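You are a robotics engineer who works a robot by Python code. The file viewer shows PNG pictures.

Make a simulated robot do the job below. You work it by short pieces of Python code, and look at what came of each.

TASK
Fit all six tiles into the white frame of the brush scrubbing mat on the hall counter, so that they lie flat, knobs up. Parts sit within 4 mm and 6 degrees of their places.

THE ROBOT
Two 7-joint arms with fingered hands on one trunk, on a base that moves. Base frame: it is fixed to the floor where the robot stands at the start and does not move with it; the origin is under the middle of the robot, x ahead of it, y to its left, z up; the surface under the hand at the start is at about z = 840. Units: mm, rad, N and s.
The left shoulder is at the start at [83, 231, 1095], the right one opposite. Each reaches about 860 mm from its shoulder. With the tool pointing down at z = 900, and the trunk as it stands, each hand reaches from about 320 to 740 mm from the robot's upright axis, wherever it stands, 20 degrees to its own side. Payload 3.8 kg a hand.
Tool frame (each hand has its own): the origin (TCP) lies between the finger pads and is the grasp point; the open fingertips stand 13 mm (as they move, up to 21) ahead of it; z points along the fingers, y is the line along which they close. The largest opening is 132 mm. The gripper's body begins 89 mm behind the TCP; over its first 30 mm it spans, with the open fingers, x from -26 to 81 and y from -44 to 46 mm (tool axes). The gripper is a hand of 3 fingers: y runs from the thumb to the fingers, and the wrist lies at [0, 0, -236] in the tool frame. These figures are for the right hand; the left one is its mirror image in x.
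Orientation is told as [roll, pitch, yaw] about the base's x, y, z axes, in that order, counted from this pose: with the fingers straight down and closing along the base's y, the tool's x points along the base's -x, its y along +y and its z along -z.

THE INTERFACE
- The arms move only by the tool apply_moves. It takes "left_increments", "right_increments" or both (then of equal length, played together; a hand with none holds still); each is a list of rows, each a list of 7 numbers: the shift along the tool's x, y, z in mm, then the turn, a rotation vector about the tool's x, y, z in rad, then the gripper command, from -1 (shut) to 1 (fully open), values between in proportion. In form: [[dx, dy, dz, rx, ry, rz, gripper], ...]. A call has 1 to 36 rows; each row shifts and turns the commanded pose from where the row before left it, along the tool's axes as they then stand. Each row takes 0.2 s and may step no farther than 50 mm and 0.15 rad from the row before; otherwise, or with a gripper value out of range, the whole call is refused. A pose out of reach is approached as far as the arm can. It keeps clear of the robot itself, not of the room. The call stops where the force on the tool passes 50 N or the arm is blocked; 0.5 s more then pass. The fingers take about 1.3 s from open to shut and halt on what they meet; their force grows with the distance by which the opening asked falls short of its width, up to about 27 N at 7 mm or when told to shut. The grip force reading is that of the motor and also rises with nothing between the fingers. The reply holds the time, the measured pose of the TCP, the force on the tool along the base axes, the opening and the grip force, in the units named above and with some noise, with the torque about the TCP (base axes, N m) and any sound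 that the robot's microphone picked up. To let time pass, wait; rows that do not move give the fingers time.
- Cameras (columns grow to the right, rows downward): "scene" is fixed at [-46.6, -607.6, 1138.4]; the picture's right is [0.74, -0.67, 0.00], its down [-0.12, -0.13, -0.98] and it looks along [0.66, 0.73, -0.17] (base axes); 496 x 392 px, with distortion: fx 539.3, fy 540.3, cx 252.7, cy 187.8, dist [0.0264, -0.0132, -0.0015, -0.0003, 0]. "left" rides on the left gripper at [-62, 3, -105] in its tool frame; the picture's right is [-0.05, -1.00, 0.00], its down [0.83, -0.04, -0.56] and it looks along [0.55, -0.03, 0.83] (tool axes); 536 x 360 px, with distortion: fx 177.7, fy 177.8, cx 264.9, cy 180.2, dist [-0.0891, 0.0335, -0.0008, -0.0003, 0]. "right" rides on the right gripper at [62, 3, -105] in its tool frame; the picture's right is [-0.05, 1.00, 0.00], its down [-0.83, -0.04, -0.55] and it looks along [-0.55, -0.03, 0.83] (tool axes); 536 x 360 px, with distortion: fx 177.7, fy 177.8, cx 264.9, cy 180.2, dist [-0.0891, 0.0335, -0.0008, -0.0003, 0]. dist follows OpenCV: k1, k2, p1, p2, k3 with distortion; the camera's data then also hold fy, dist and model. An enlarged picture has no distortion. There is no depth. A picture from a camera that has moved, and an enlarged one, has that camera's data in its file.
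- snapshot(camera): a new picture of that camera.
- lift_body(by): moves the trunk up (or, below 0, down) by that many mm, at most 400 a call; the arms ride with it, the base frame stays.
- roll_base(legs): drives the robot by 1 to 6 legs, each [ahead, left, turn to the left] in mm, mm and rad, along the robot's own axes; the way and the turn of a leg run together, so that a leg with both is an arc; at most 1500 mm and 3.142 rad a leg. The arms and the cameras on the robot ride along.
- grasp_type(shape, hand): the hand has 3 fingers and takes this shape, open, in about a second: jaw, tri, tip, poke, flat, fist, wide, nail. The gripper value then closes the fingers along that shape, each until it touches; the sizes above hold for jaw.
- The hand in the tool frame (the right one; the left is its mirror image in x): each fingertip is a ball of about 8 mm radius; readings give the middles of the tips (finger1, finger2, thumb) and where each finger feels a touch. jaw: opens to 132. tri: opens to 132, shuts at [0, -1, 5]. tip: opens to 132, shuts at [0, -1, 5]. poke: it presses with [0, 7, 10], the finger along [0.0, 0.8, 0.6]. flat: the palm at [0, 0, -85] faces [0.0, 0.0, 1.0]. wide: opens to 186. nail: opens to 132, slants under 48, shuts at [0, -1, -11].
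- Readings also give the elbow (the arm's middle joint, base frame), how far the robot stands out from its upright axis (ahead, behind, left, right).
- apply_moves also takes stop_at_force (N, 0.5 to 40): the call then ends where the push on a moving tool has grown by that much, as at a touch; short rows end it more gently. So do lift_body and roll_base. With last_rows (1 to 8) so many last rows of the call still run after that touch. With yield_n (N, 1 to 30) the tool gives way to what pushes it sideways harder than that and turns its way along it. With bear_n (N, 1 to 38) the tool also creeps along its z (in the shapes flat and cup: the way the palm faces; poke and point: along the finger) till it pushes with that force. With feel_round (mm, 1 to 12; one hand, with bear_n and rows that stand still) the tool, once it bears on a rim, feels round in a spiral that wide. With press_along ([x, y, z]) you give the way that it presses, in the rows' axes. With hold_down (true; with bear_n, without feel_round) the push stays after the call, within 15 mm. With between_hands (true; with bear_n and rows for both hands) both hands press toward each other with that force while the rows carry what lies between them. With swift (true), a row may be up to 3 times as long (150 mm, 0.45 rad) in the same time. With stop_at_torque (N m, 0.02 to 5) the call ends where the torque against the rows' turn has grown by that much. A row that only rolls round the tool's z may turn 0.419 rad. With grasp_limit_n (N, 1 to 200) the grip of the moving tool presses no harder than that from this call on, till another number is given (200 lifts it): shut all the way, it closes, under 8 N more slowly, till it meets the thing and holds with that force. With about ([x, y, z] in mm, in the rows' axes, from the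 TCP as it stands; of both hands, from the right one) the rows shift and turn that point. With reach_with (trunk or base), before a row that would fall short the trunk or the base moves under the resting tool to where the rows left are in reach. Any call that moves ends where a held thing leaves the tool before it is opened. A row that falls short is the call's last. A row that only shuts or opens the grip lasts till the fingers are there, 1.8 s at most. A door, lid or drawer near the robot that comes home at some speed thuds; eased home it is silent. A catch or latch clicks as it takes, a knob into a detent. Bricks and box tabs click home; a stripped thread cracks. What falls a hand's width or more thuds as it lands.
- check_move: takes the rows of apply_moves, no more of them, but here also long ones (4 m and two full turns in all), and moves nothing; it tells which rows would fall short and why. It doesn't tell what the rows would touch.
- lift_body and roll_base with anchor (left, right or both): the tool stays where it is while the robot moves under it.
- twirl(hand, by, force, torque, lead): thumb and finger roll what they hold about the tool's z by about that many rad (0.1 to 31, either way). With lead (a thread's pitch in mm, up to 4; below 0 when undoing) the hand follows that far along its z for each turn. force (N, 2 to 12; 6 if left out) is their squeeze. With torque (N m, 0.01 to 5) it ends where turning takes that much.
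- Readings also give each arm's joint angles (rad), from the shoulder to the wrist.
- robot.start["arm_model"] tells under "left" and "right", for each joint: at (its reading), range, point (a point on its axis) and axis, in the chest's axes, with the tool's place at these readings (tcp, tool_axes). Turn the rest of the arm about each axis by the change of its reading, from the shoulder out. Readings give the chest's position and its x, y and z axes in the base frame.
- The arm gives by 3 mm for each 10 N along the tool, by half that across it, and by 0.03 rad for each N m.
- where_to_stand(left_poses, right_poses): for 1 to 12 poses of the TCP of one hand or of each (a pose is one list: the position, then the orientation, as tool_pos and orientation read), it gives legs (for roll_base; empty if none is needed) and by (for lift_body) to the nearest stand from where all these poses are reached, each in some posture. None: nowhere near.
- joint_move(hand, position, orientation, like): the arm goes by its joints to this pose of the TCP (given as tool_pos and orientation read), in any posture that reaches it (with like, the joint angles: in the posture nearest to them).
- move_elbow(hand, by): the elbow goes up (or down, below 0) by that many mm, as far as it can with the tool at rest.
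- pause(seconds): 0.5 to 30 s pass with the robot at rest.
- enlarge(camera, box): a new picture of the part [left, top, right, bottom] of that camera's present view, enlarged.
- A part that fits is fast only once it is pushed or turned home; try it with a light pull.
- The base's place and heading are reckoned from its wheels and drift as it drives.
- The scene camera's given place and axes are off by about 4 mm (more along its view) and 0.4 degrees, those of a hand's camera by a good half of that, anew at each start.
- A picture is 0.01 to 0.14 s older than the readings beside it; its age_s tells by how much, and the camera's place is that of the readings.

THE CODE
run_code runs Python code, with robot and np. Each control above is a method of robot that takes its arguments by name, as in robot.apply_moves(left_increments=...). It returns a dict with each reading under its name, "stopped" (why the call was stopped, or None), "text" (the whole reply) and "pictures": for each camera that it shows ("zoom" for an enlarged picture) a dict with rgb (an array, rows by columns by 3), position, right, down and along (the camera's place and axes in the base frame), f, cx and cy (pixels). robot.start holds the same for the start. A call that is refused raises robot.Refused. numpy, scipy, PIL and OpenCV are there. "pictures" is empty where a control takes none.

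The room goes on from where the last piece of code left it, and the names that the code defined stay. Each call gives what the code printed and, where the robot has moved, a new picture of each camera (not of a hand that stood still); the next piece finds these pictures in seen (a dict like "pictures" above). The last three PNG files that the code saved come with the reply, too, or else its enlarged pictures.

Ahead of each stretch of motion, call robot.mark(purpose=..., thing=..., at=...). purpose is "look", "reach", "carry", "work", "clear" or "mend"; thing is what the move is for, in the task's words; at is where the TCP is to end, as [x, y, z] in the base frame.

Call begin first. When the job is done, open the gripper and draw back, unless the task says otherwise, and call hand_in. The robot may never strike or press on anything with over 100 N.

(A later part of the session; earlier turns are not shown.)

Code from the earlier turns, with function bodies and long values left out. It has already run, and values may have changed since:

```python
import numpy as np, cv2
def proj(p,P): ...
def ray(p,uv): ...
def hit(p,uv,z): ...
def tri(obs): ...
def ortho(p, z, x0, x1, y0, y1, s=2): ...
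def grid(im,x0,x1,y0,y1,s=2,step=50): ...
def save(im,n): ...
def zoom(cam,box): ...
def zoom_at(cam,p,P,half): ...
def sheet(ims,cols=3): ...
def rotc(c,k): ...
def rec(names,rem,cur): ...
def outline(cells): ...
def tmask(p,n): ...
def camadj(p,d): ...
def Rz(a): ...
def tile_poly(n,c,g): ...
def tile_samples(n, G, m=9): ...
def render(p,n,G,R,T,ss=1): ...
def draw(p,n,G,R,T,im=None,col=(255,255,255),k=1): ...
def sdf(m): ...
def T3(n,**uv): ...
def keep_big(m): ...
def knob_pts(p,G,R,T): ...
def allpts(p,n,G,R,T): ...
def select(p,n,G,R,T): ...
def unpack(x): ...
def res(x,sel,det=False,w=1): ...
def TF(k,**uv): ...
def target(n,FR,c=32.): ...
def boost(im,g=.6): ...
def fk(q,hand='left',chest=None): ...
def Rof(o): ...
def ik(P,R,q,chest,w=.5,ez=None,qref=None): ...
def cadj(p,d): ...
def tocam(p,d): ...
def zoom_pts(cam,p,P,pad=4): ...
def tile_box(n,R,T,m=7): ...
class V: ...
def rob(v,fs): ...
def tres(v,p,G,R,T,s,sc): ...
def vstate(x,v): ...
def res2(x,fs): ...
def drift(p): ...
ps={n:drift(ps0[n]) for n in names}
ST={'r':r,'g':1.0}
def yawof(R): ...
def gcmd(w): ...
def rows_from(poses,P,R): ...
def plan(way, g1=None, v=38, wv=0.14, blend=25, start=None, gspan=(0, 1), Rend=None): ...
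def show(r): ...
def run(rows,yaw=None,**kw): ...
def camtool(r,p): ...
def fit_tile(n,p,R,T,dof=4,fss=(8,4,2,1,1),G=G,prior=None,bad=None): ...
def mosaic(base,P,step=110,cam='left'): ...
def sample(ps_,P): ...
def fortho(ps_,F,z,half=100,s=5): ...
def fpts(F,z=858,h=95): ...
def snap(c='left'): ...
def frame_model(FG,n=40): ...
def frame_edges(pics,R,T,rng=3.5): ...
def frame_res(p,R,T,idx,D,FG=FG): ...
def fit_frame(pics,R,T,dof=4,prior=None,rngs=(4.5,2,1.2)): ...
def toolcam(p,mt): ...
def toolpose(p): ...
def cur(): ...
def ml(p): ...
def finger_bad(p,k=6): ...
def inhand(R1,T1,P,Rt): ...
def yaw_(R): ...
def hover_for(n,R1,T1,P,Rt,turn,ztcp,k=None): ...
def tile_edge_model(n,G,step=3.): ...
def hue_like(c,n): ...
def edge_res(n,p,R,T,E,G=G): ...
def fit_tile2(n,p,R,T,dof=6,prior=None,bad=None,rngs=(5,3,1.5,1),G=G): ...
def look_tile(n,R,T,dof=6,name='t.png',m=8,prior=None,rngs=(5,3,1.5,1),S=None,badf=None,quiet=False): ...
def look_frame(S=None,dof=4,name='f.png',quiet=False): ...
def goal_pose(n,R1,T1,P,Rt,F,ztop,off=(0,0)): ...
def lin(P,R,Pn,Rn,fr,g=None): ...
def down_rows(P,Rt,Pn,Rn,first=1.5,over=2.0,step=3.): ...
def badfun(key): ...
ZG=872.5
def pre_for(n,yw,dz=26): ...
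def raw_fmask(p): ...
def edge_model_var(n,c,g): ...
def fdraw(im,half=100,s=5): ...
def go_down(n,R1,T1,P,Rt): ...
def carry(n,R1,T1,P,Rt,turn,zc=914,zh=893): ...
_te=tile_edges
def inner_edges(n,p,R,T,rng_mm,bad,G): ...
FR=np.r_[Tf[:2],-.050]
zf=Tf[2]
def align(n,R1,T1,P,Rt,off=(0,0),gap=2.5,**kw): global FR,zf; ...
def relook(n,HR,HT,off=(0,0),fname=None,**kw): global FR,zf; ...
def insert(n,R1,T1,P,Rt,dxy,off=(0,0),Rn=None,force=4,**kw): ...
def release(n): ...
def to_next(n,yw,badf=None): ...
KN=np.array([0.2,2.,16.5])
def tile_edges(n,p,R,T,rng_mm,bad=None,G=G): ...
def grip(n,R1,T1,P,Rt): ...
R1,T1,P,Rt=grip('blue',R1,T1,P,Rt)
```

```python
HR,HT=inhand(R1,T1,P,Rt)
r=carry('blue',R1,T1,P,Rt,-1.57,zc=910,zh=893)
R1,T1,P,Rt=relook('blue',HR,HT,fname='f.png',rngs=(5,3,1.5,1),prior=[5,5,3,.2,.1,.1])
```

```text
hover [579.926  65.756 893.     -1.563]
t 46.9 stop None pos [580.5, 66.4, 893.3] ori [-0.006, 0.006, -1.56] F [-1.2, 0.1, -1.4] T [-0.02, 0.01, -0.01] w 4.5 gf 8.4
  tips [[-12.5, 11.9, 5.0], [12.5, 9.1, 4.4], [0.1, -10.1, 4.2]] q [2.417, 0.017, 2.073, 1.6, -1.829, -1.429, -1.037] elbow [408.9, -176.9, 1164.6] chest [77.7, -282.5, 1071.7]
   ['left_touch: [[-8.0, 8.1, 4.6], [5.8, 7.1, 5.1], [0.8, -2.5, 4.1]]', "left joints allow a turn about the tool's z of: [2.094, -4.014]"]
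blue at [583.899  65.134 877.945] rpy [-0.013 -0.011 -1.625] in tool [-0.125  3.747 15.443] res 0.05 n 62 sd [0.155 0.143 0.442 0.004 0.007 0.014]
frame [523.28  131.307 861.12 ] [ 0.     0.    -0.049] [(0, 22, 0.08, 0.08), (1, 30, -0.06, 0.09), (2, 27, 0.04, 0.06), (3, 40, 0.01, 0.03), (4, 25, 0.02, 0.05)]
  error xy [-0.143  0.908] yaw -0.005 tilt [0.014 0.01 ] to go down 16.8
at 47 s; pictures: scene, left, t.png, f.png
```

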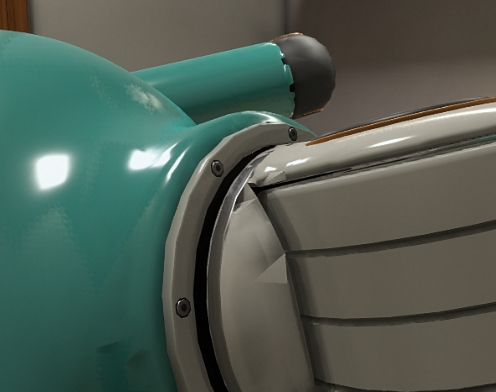

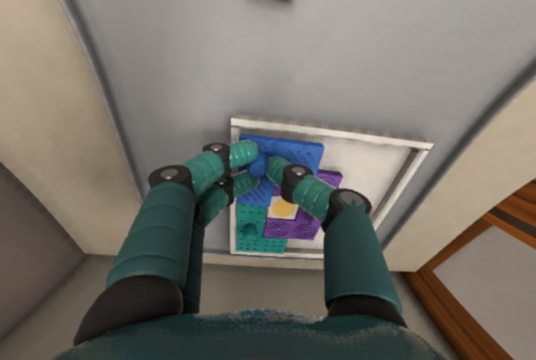

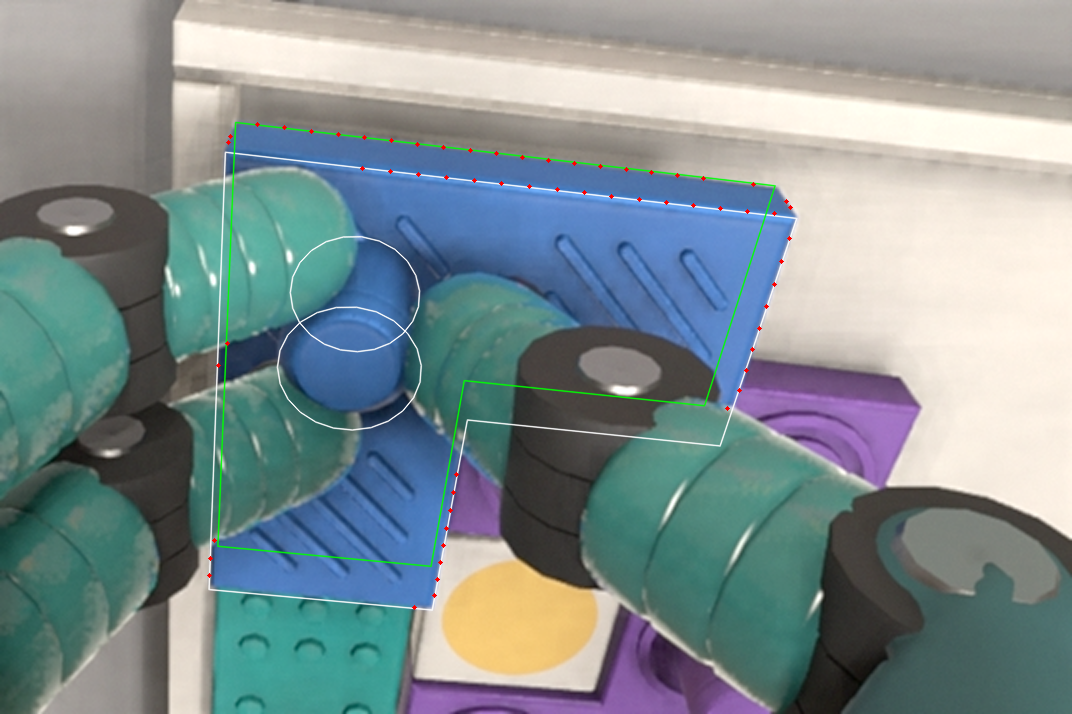

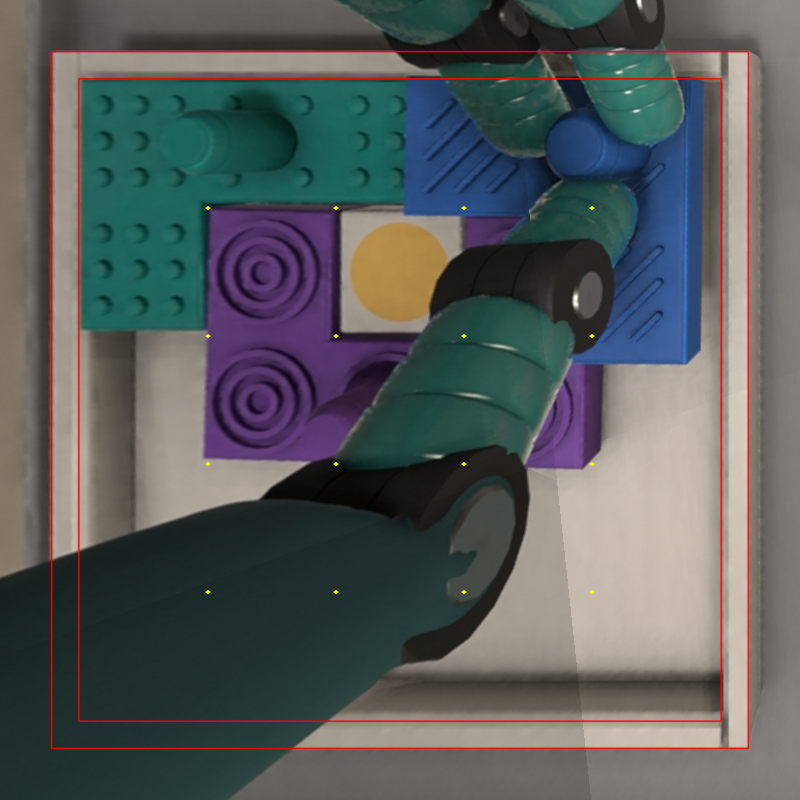

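```python
R1,T1,P,Rt=align('blue',R1,T1,P,Rt,off=(.1,-.25))
```

```text
error xy [-0.23   1.163] yaw -0.005 tilt [0.014 0.01 ] to go down 5.1
t 47.6 stop None pos [579.3, 66.3, 888.6] ori [0.008, 0.01, -1.555] F [-0.6, -0.4, -0.7] T [-0.02, -0.01, 0.02] w 4.5 gf 8.3
  tips [[-12.5, 11.9, 5.0], [12.5, 9.1, 4.4], [0.1, -10.1, 4.2]] q [2.414, 0.003, 2.077, 1.623, -1.808, -1.41, -1.049] elbow [407.3, -184.0, 1162.1] chest [77.6, -282.5, 1071.7]
   ['left_touch: [[-7.3, 8.1, 5.3], [6.2, 6.7, 3.9], [0.8, -3.0, 4.0]]', "left joints allow a turn about the tool's z of: [2.094, -4.014]"]
blue at [582.73   64.437 873.88 ] rpy [ 0.    -0.002 -1.625] in tool [-0.135  3.699 15.436] res 0.06 n 61 sd [0.151 0.138 0.417 0.004 0.01  0.013]
frame [522.445 131.352 862.041] [ 0.     0.    -0.049] [(0, 23, 0.06, 0.06), (1, 30, -0.04, 0.13), (2, 27, 0.02, 0.07), (3, 40, 0.03, 0.05), (4, 32, 0.01, 0.03)]
  error xy [-0.557  0.428] yaw -0.005 tilt [0.    0.002] to go down 11.8
at 48 s; pictures: scene, left, t.png
```

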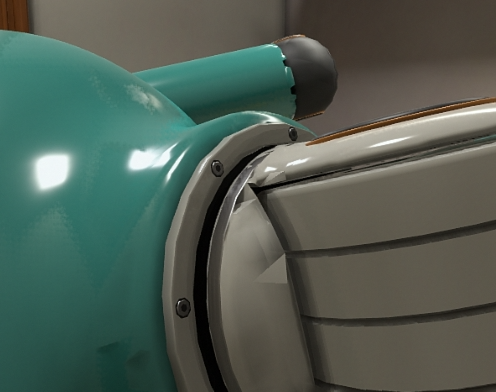

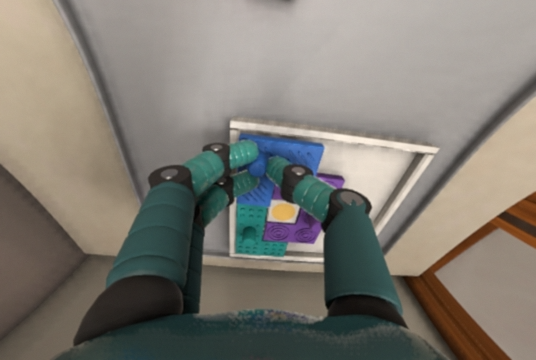

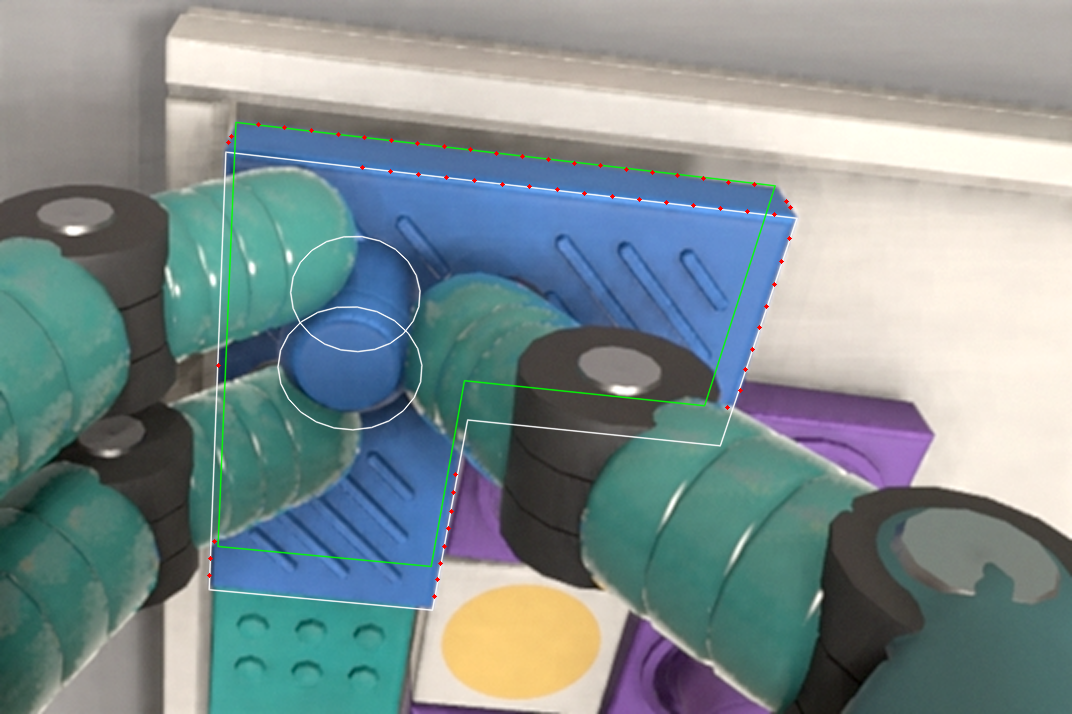

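```python
def insert(n,R1,T1,P,Rt,dxy,off=(0,0),dyaw=0,force=4,over=1.0,**kw):
    HR,HT=inhand(R1,T1,P,Rt); Rn=Rz(dyaw)@Rt; Pn=T1+np.r_[dxy,zf-T1[2]]-Rn@HT
    rows=down_rows(P,Rt,Pn,Rn,first=.8,over=over)
    r=run(rows,stop_at_force=force); ST['toponly']=True
    try: o=relook(n,HR,HT,off,fname='f.png',**{**dict(rngs=(1.5,1,.7),prior=[1,1,1,.03,.02,.02]),**kw})
    finally: ST['toponly']=False
    return o
R1,T1,P,Rt=insert('blue',R1,T1,P,Rt,(.55,-.45),dyaw=.004)
```

```text
t 49.1 stop None pos [580.7, 64.8, 875.6] ori [0.009, 0.013, -1.551] F [-1.4, -0.6, 3.1] T [-0.03, 0.0, -0.01] w 4.7 gf 8.2
  tips [[-11.4, 11.0, 4.4], [12.5, 9.1, 4.4], [0.1, -10.1, 4.2]] q [2.393, -0.002, 2.086, 1.623, -1.787, -1.395, -1.04] elbow [412.2, -181.5, 1151.1] chest [77.5, -282.6, 1071.8]
   ['left_touch: [[-6.7, 8.4, 4.6], [5.3, 7.5, 5.0], [0.3, -3.1, 4.0]]', "left joints allow a turn about the tool's z of: [2.094, -4.014]"]
blue at [585.119  65.159 860.589] rpy [-0.    -0.008 -1.619] in tool [-0.148  3.894 15.444] res 0.03 n 20 sd [0.157 0.999 0.532 0.004 0.015 0.014]
frame [523.569 132.254 860.81 ] [ 0.    0.   -0.05] [(0, 24, 0.05, 0.05), (1, 29, -0.05, 0.08), (2, 27, 0.01, 0.04), (3, 40, 0.01, 0.04), (4, 32, -0.01, 0.06)]
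  error xy [0.849 0.042] yaw 0.002 tilt [0.001 0.008] to go down -0.2
at 49 s; pictures: scene, left, t.png, f.png
```

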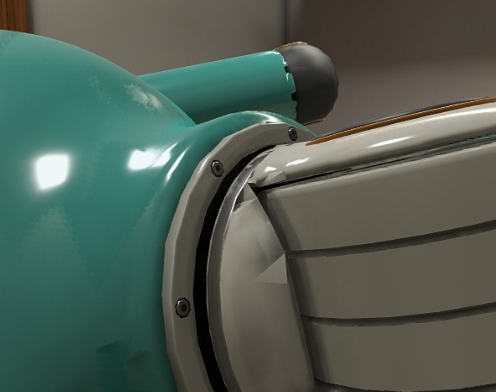

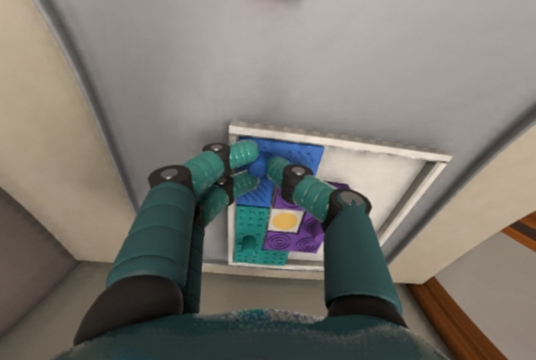

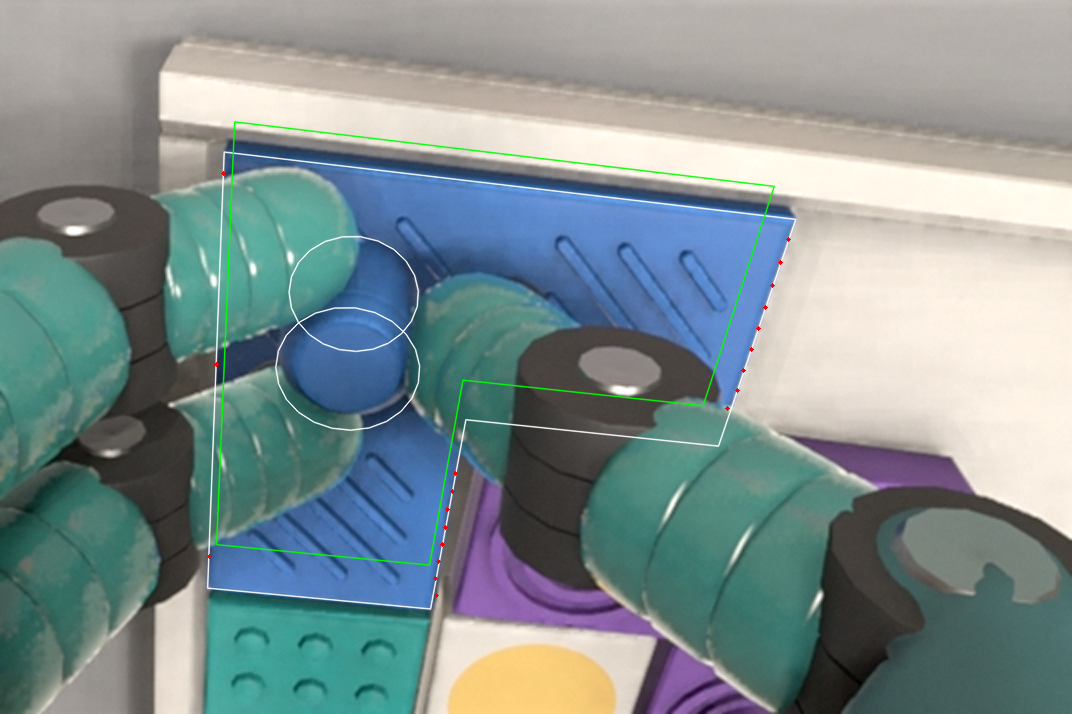

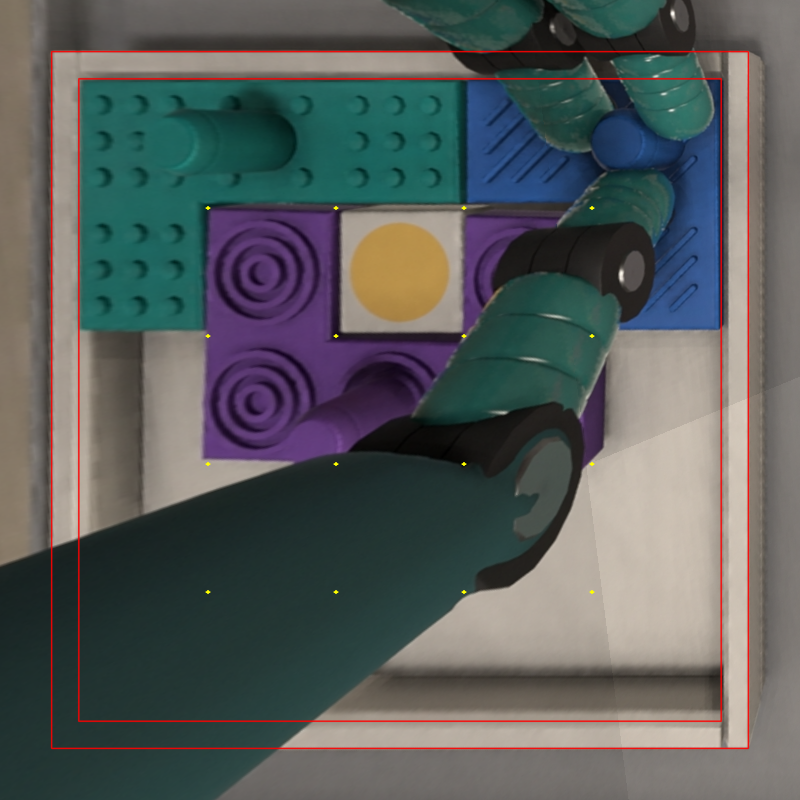

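```python
r=release('blue')
o=to_next('yellow',-.24)
if o: R1,T1,P,Rt=o
```

```text
t 50.3 stop None pos [581.1, 64.1, 875.3] ori [0.009, 0.013, -1.549] F [-0.1, 0.5, 0.3] T [0.0, 0.01, -0.02] w 15.7 gf 0.0
  tips [[-12.4, 16.1, 5.2], [12.0, 15.7, 5.1], [-0.8, -14.9, 3.9]] q [2.391, -0.002, 2.086, 1.623, -1.787, -1.395, -1.04] elbow [412.2, -181.5, 1151.1] chest [77.6, -282.5, 1071.7]
   ['left_mean force: [0.07, 0.19, 1.34]', "left joints allow a turn about the tool's z of: [2.094, -4.014]"]
t 53.5 stop None pos [585.7, -193.3, 899.3] ori [0.004, -0.006, -0.237] F [-0.2, 0.7, -1.0] T [0.01, -0.01, -0.01] w 28.4 gf 0.1
  tips [[-11.9, 21.8, 5.5], [12.0, 22.6, 5.3], [0.5, -22.4, 4.4]] q [2.681, -0.415, 2.358, 1.529, -1.836, -1.419, 0.864] elbow [306.9, -301.2, 1170.9] chest [76.3, -281.4, 1073.7]
   ["left joints allow a turn about the tool's z of: [3.84, -2.094]"]
yellow at [ 582.239 -190.61   855.5  ] rpy [ 0.     0.    -0.243] in tool [ 3.269  0.777 43.318] res 0.10 n 112 sd [0.092 0.043 0.184 0.001]
at 54 s; pictures: scene, left, t.png
```

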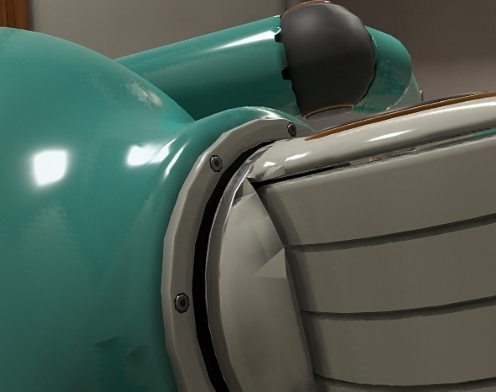

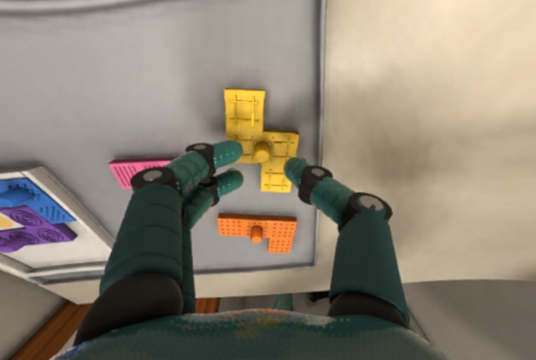

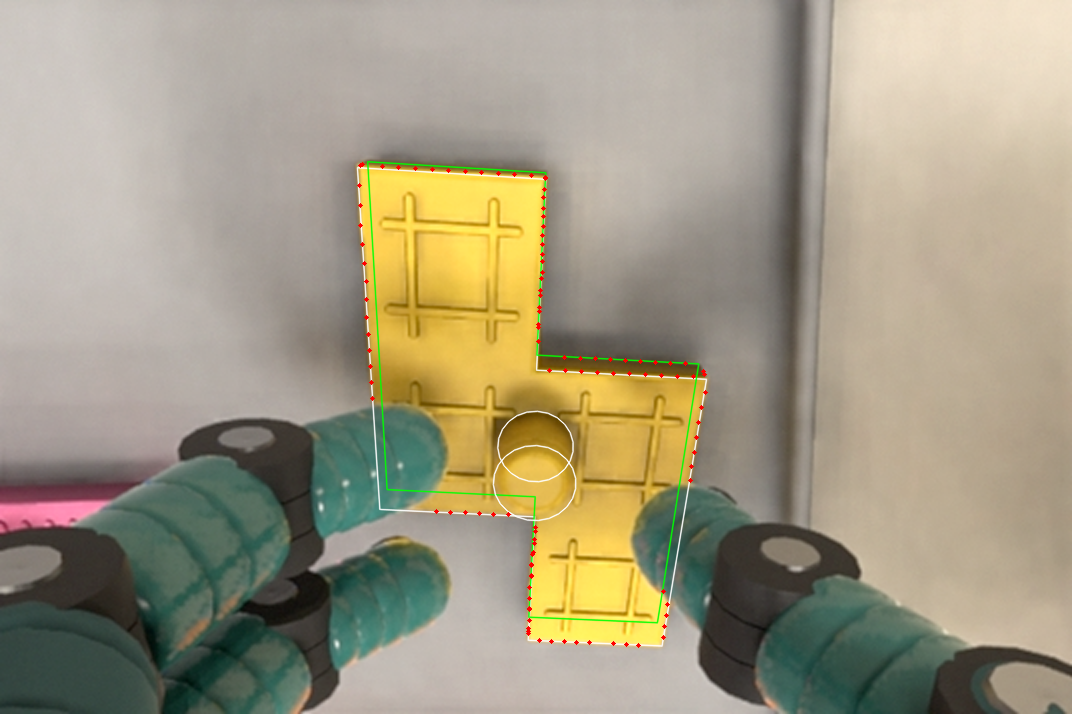

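```python
def go_down(n,R1,T1,P,Rt):
    ps[n]=np.r_[T1[:2],yaw_(R1)]; yw=ST['yaw']; g=T1-Rof([0,0,yw])@KN
    Rn=Rof([0,0,yw])
    poses=[(np.r_[P[:2]+(g[:2]-P[:2])*a,P[2]+(g[2]-P[2])*b],Rn,ST['g']) for a,b in((.6,.25),(1,.62),(1,.9),(1,1))]
    rows=rows_from(poses,P,Rt); c=robot.check_move(left_increments=rows)
    if not c['text'].startswith('every row'): print(c['text']); return None
    return run(rows,yw)
KN=np.array([0.2,2.,16.8])
r=go_down('yellow',R1,T1,P,Rt)
R1,T1,P,Rt=look_tile('yellow',R1,T1,4,rngs=(3,1.5,1)); print(P)
```

```text
t 54.8 stop None pos [582.7, -192.6, 873.3] ori [0.0, -0.001, -0.238] F [0.8, -0.1, -0.7] T [-0.02, 0.04, -0.03] w 28.4 gf 0.0
  tips [[-11.9, 21.8, 5.5], [12.0, 22.6, 5.3], [0.5, -22.4, 4.4]] q [2.684, -0.407, 2.431, 1.555, -1.838, -1.347, 0.855] elbow [310.2, -300.2, 1168.2] chest [78.1, -281.0, 1072.2]
   ["left joints allow a turn about the tool's z of: [3.84, -2.094]"]
yellow at [ 583.117 -190.18   855.06 ] rpy [ 0.     0.    -0.244] in tool [-0.763  2.107 16.856] res 0.08 n 107 sd [0.095 0.042 0.157 0.001]
[ 581.86  -191.993  871.92 ]
at 55 s; pictures: scene, left, t.png
```

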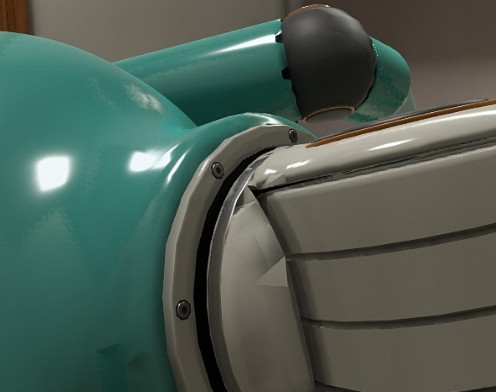

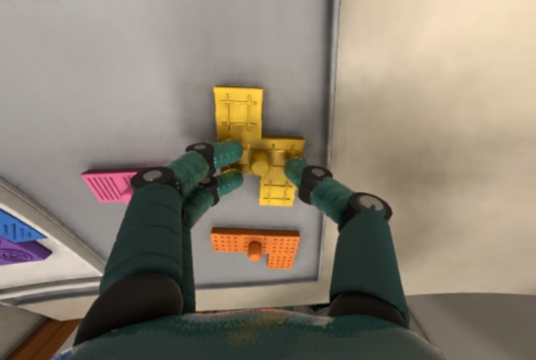

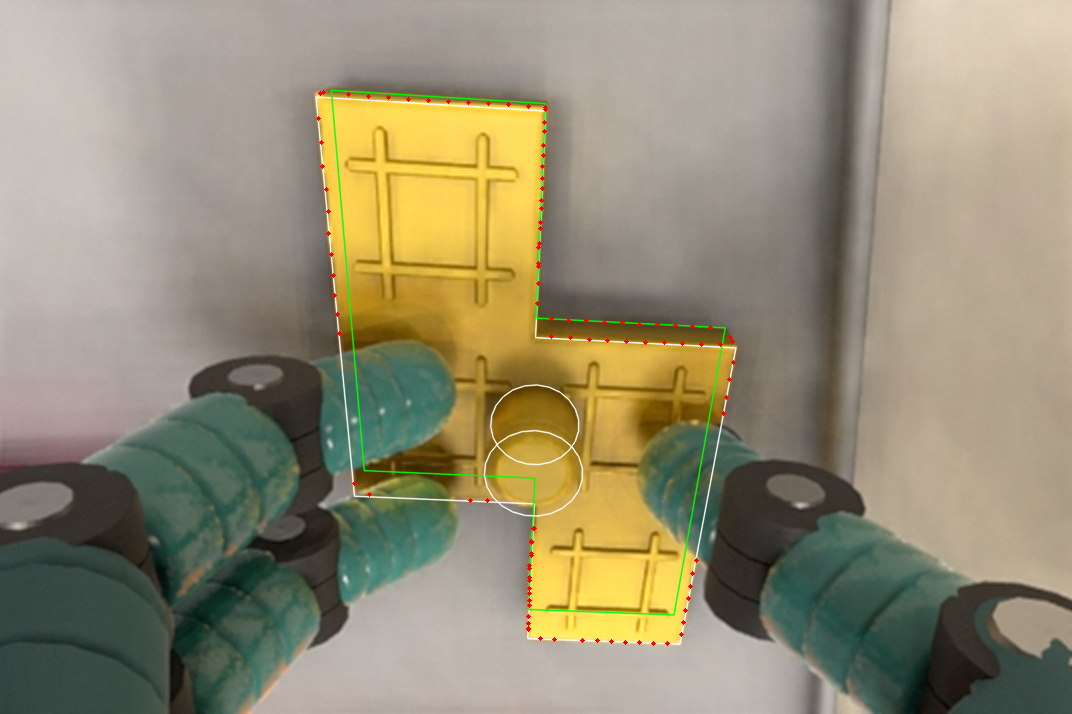

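```python
KN=np.array([0.2,2.,16.6])
R1,T1,P,Rt=grip('yellow',R1,T1,P,Rt)
```

```text
fine [-0.963  0.     0.   ]
t 56.4 stop None pos [581.9, -194.2, 872.7] ori [0.0, -0.001, -0.238] F [-0.3, 0.7, 1.4] T [-0.01, 0.02, -0.02] w 5.8 gf 5.8
  tips [[-12.1, 10.9, 4.4], [11.9, 10.0, 5.0], [-0.6, -12.9, 4.0]] q [2.683, -0.407, 2.431, 1.55, -1.838, -1.347, 0.857] elbow [311.3, -299.4, 1166.8] chest [78.2, -280.9, 1072.2]
   ['left_touch: [[-6.5, 7.2, 5.1], [4.6, 6.9, 4.4], [-1.2, -4.8, 3.9]]', "left joints allow a turn about the tool's z of: [3.84, -2.094]"]
yellow at [ 581.9   -190.519  856.848] rpy [ 0.001  0.004 -0.241] in tool [-0.097  2.076 16.78 ] res 0.06 n 57 sd [0.157 0.063 0.242 0.002 0.009 0.004]
at 56 s; pictures: scene, left, t.png
```

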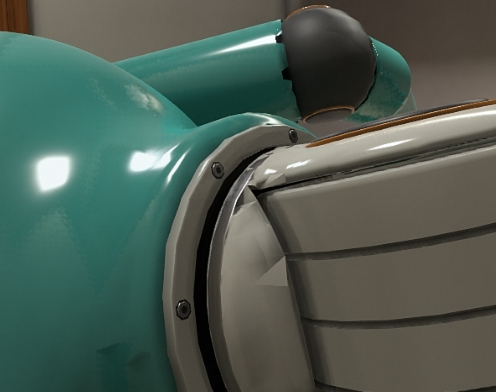

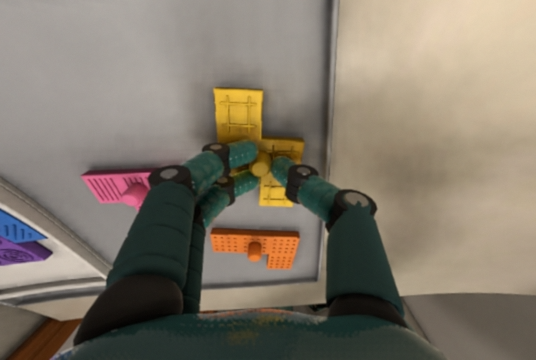

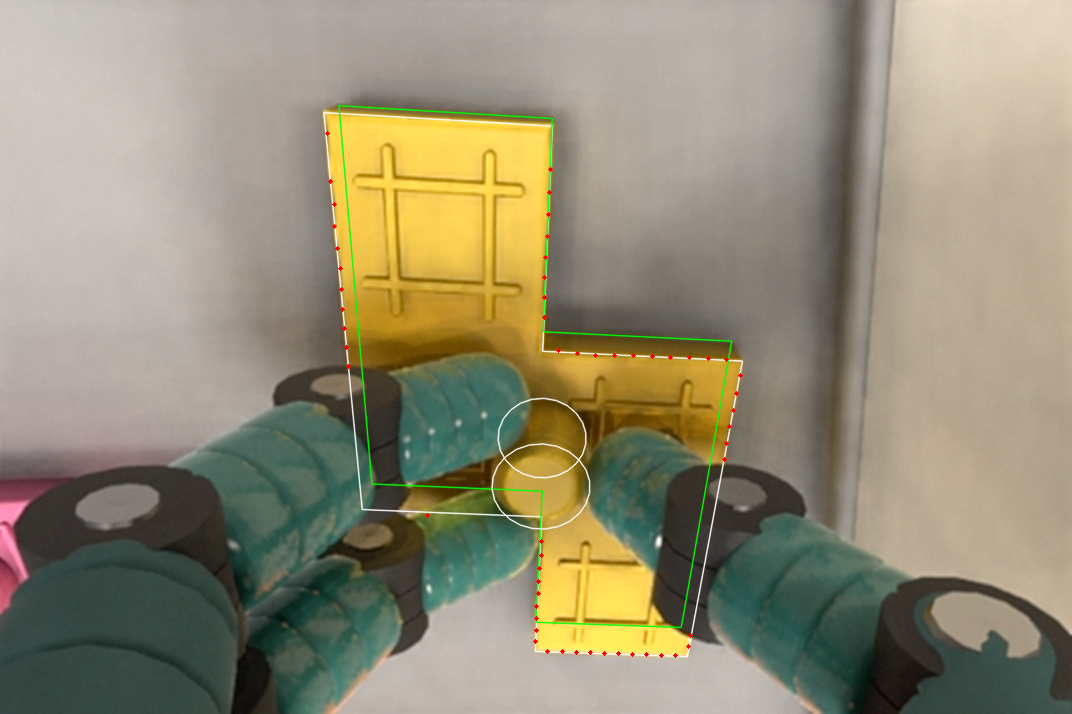

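```python
HR,HT=inhand(R1,T1,P,Rt)
r=carry('yellow',R1,T1,P,Rt,-1.37,zc=912,zh=894)
if r: R1,T1,P,Rt=relook('yellow',HR,HT,fname='f.png',rngs=(5,3,1.5,1),prior=[5,5,3,.2,.1,.1])
```

```text
hover [473.561 134.867 894.     -1.62 ]
t 60.6 stop None pos [475.0, 134.1, 893.9] ori [0.0, 0.002, -1.617] F [0.5, -0.5, -0.2] T [0.01, -0.01, 0.02] w 5.2 gf 7.4
  tips [[-12.1, 10.9, 4.4], [12.1, 8.8, 4.7], [-0.6, -11.1, 4.0]] q [2.529, 0.148, 2.115, 1.941, -1.894, -1.267, -1.471] elbow [407.1, -147.5, 1208.0] chest [78.2, -281.0, 1071.8]
   ['left_touch: [[-6.5, 6.8, 4.6], [6.3, 6.3, 4.8], [-1.0, -4.5, 4.4]]', "left joints allow a turn about the tool's z of: [1.92, -4.538]"]
yellow at [477.111 132.937 876.155] rpy [-0.033 -0.011 -1.636] in tool [-0.293  2.539 16.483] res 0.09 n 93 sd [0.07  0.078 0.182 0.002 0.003 0.01 ]
frame [522.034 132.3   860.555] [ 0.    0.   -0.05] [(0, 38, -0.06, 0.06), (1, 21, 0.12, 0.12), (2, 29, -0.04, 0.04), (3, 37, 0.02, 0.03), (4, 32, 0.02, 0.06)]
  error xy [ 3.017 -1.763] yaw -0.015 tilt [0.034 0.009] to go down 15.6
at 61 s; pictures: scene, left, t.png, f.png
```

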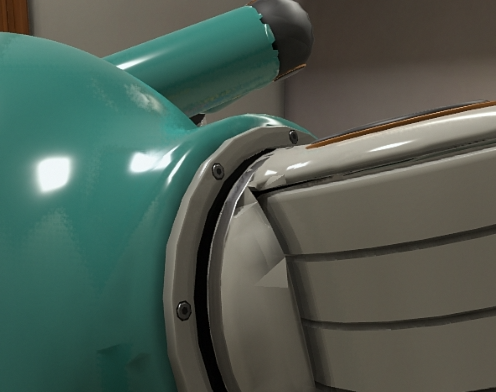

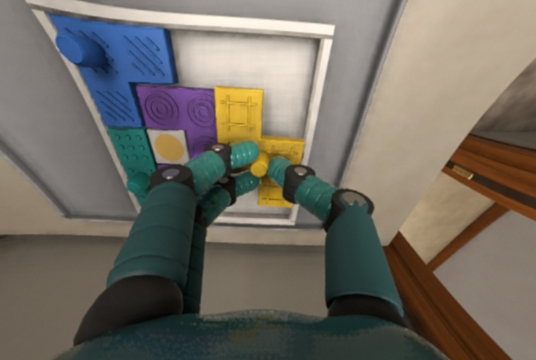

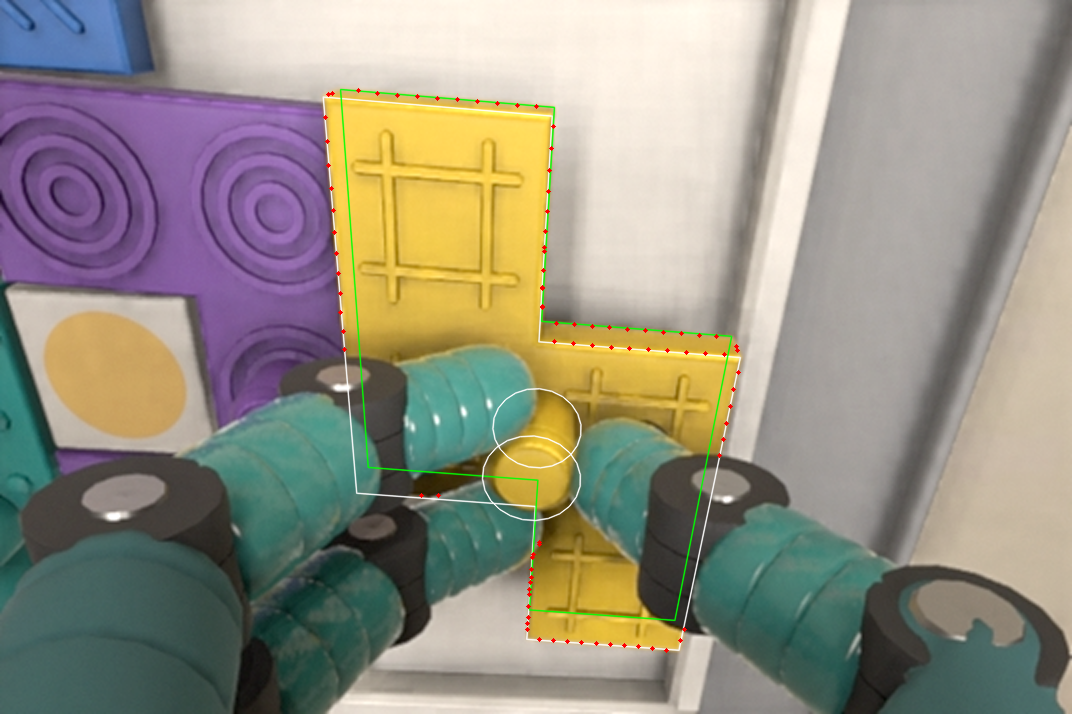

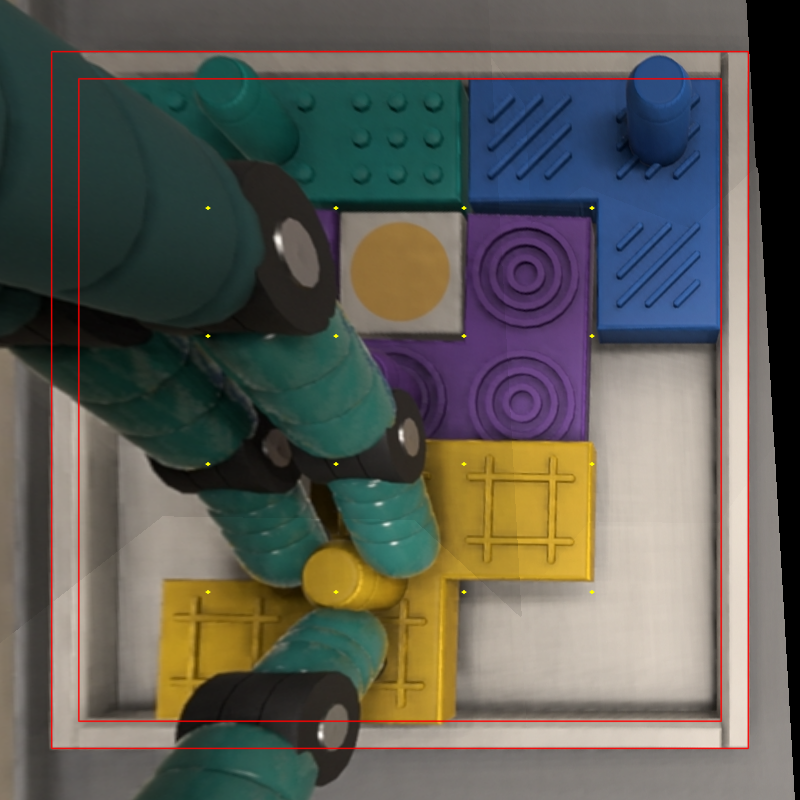

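```python
def seated(n,S,name='t2.png',guess=(0,0,0),badf=None,dof=3):
    t=target(n,FR); R=Rz(t[2]+guess[2]); T=np.r_[t[:2]+Rz(FR[2])[:2,:2]@np.array(guess[:2],float),zf]
    ST['toponly']=True
    try: R1,T1,P,Rt=look_tile(n,R,T,4,S=S,name=name,rngs=(1.5,1,.7),prior=[2,2,.05 if dof==3 else 2,.05],quiet=True,badf=badf)
    finally: ST['toponly']=False
    d=Rz(FR[2]).T@(T1-np.r_[t[:2],zf]); a=(yaw_(R1)-t[2]+np.pi)%(2*np.pi)-np.pi
    print(n,'offset in frame',d,'yaw %.3f'%a,'n',len(ST['last'][5]),'res %.2f'%np.median(np.abs(ST['last'][5]))); return d,a
_=seated('purple',ST['S'],guess=(-.8,.6,-.02))
save(fdraw(fortho(ST['M'],FR,zf,half=90,s=6),half=90,s=6),'f.png')
```

```text
purple offset in frame [-0.308  1.661  0.002] yaw -0.027 n 28 res 0.09
at 61 s; pictures: t2.png, f.png
```

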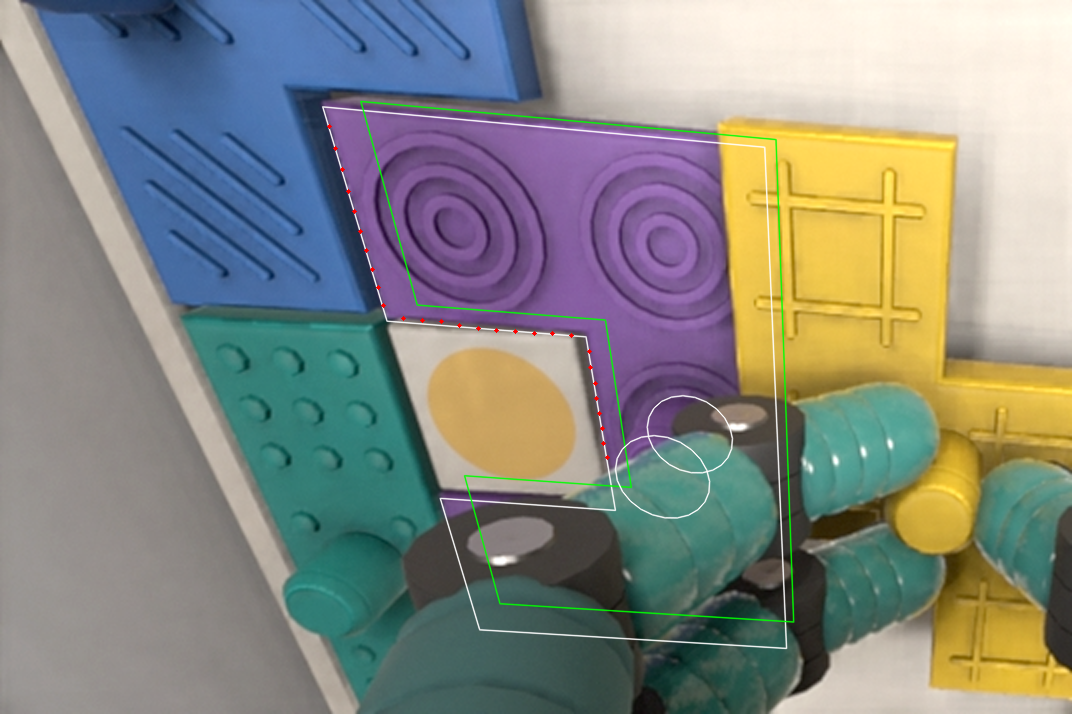

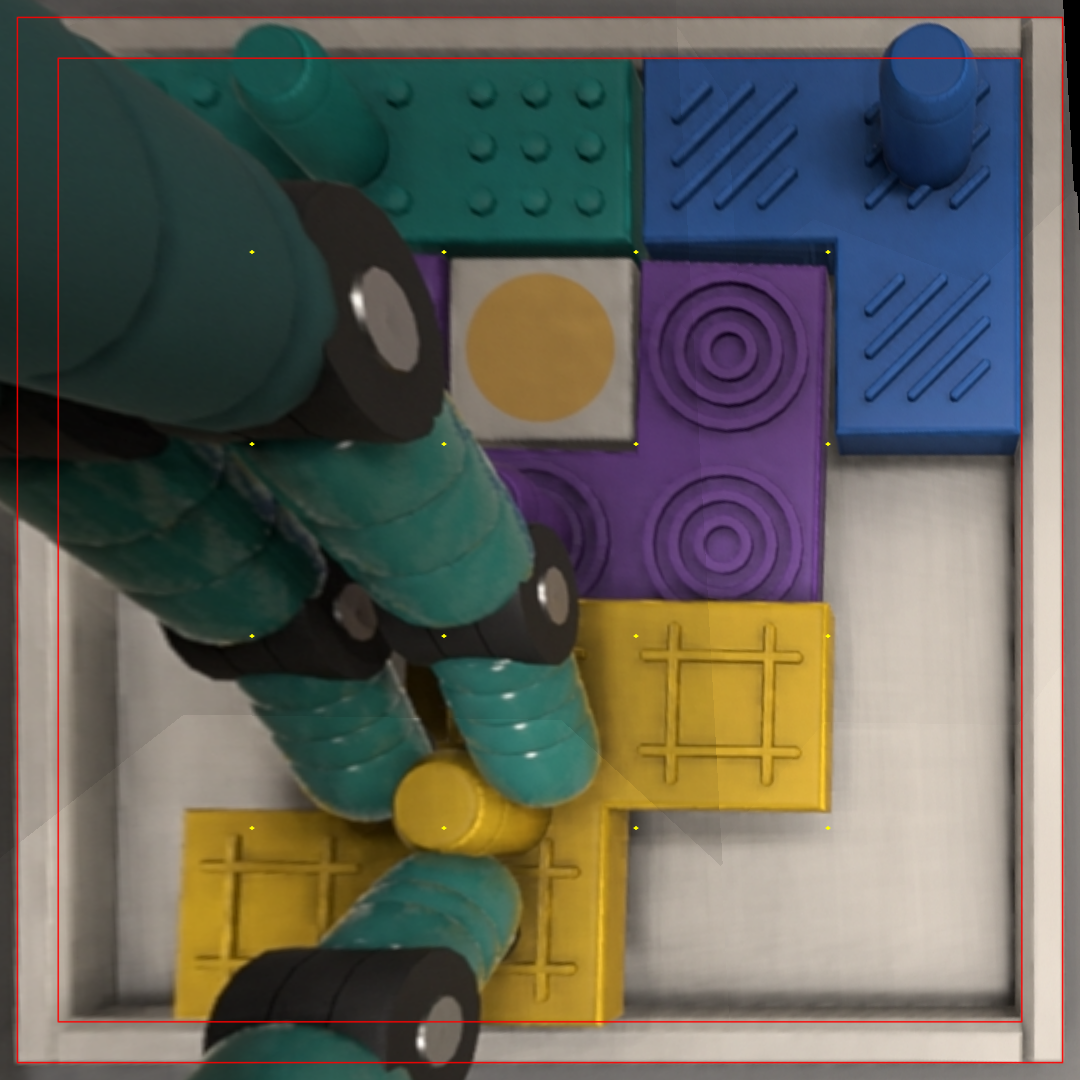

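```python
R1,T1,P,Rt=align('yellow',R1,T1,P,Rt,off=(-1.1,0))
```

```text
error xy [ 4.116 -1.818] yaw -0.015 tilt [0.034 0.009] to go down 3.9
t 61.5 stop None pos [471.6, 134.0, 888.5] ori [0.035, 0.012, -1.606] F [-0.1, 0.3, -0.3] T [-0.01, 0.04, 0.02] w 5.2 gf 8.0
  tips [[-12.1, 10.9, 4.4], [12.1, 8.8, 4.7], [-0.6, -11.1, 4.0]] q [2.534, 0.147, 2.122, 1.984, -1.85, -1.237, -1.511] elbow [402.6, -147.1, 1209.7] chest [78.2, -281.0, 1071.9]
   ['left_touch: [[-6.6, 7.1, 5.0], [6.1, 6.3, 4.5], [-1.8, -4.6, 4.0]]', "left joints allow a turn about the tool's z of: [1.92, -4.538]"]
yellow at [474.47  134.214 872.931] rpy [ 0.004 -0.002 -1.628] in tool [-0.275  2.494 16.513] res 0.08 n 98 sd [0.059 0.082 0.175 0.001 0.003 0.008]
frame [523.326 131.552 861.318] [ 0.    0.   -0.05] [(0, 36, -0.04, 0.04), (1, 20, 0.05, 0.07), (2, 30, -0.0, 0.01), (3, 25, 0.01, 0.01), (4, 32, -0.01, 0.04)]
  error xy [0.183 0.218] yaw -0.008 tilt [-0.003  0.002] to go down 11.6
at 61 s; pictures: scene, left, t.png
```

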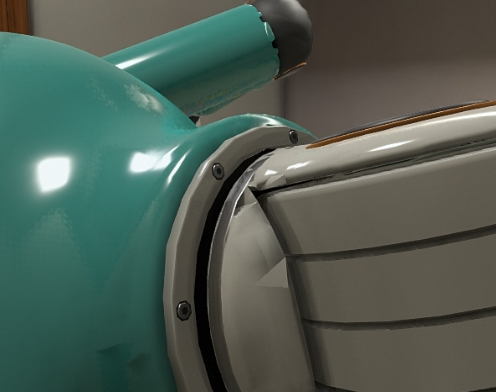

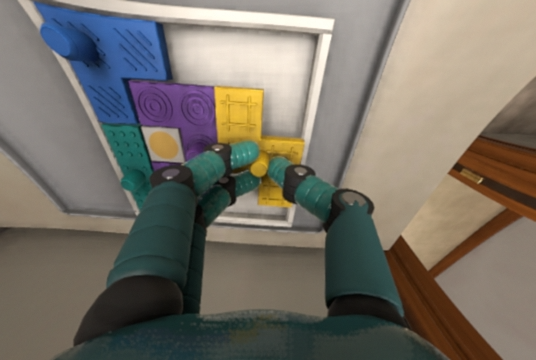

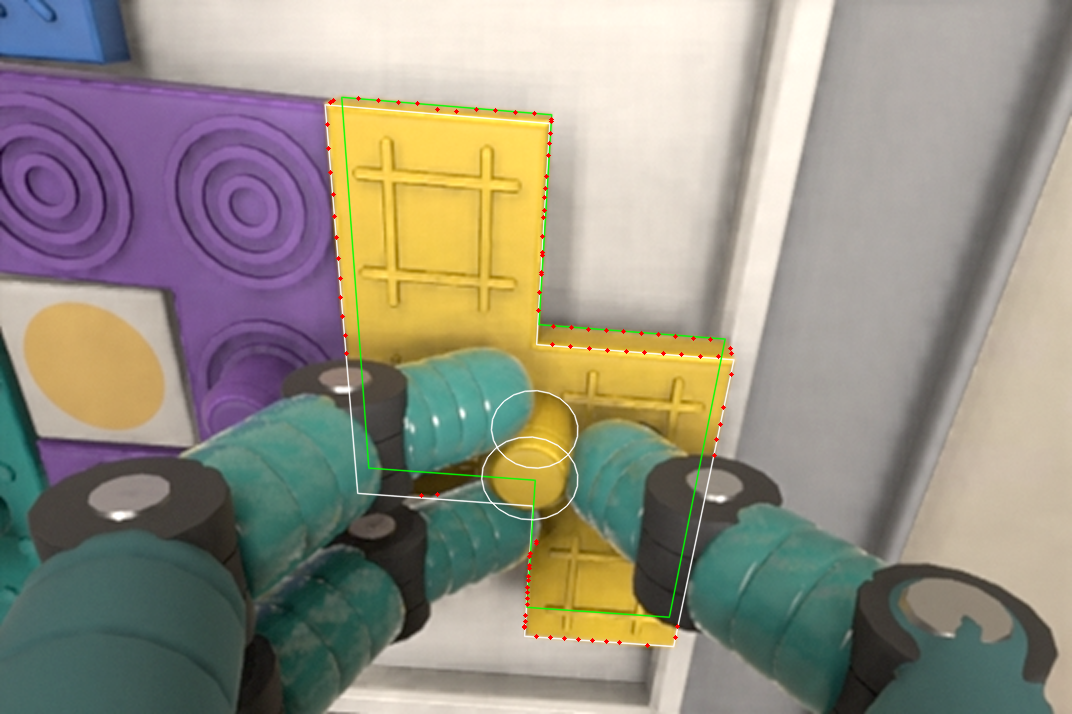

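```python
R1,T1,P,Rt=insert('yellow',R1,T1,P,Rt,(-.2,-.1))
```

```text
t 62.7 stop None pos [471.1, 135.5, 876.3] ori [0.035, 0.012, -1.606] F [0.5, 0.7, 2.4] T [-0.04, 0.0, 0.01] w 5.1 gf 7.7
  tips [[-12.1, 10.9, 4.4], [12.1, 8.8, 4.7], [-0.6, -11.1, 4.0]] q [2.513, 0.147, 2.14, 1.99, -1.822, -1.222, -1.522] elbow [404.7, -146.4, 1203.4] chest [78.3, -281.1, 1071.9]
   ['left_touch: [[-6.7, 7.0, 4.8], [6.2, 6.1, 4.9], [-0.6, -3.8, 3.6]]', "left joints allow a turn about the tool's z of: [1.745, -4.538]"]
yellow at [473.328 134.051 860.251] rpy [-0.006  0.002 -1.619] in tool [-0.357  2.778 16.409] res 0.06 n 51 sd [0.078 0.151 0.242 0.002 0.004 0.009]
frame [521.844 131.332 860.569] [ 0.     0.    -0.051] [(0, 34, -0.11, 0.11), (1, 21, 0.22, 0.22), (2, 30, -0.12, 0.13), (3, 12, 0.16, 0.16), (4, 32, -0.0, 0.1)]
  error xy [-0.578  0.268] yaw 0.003 tilt [ 0.006 -0.003] to go down -0.3
at 63 s; pictures: scene, left, t.png, f.png
```

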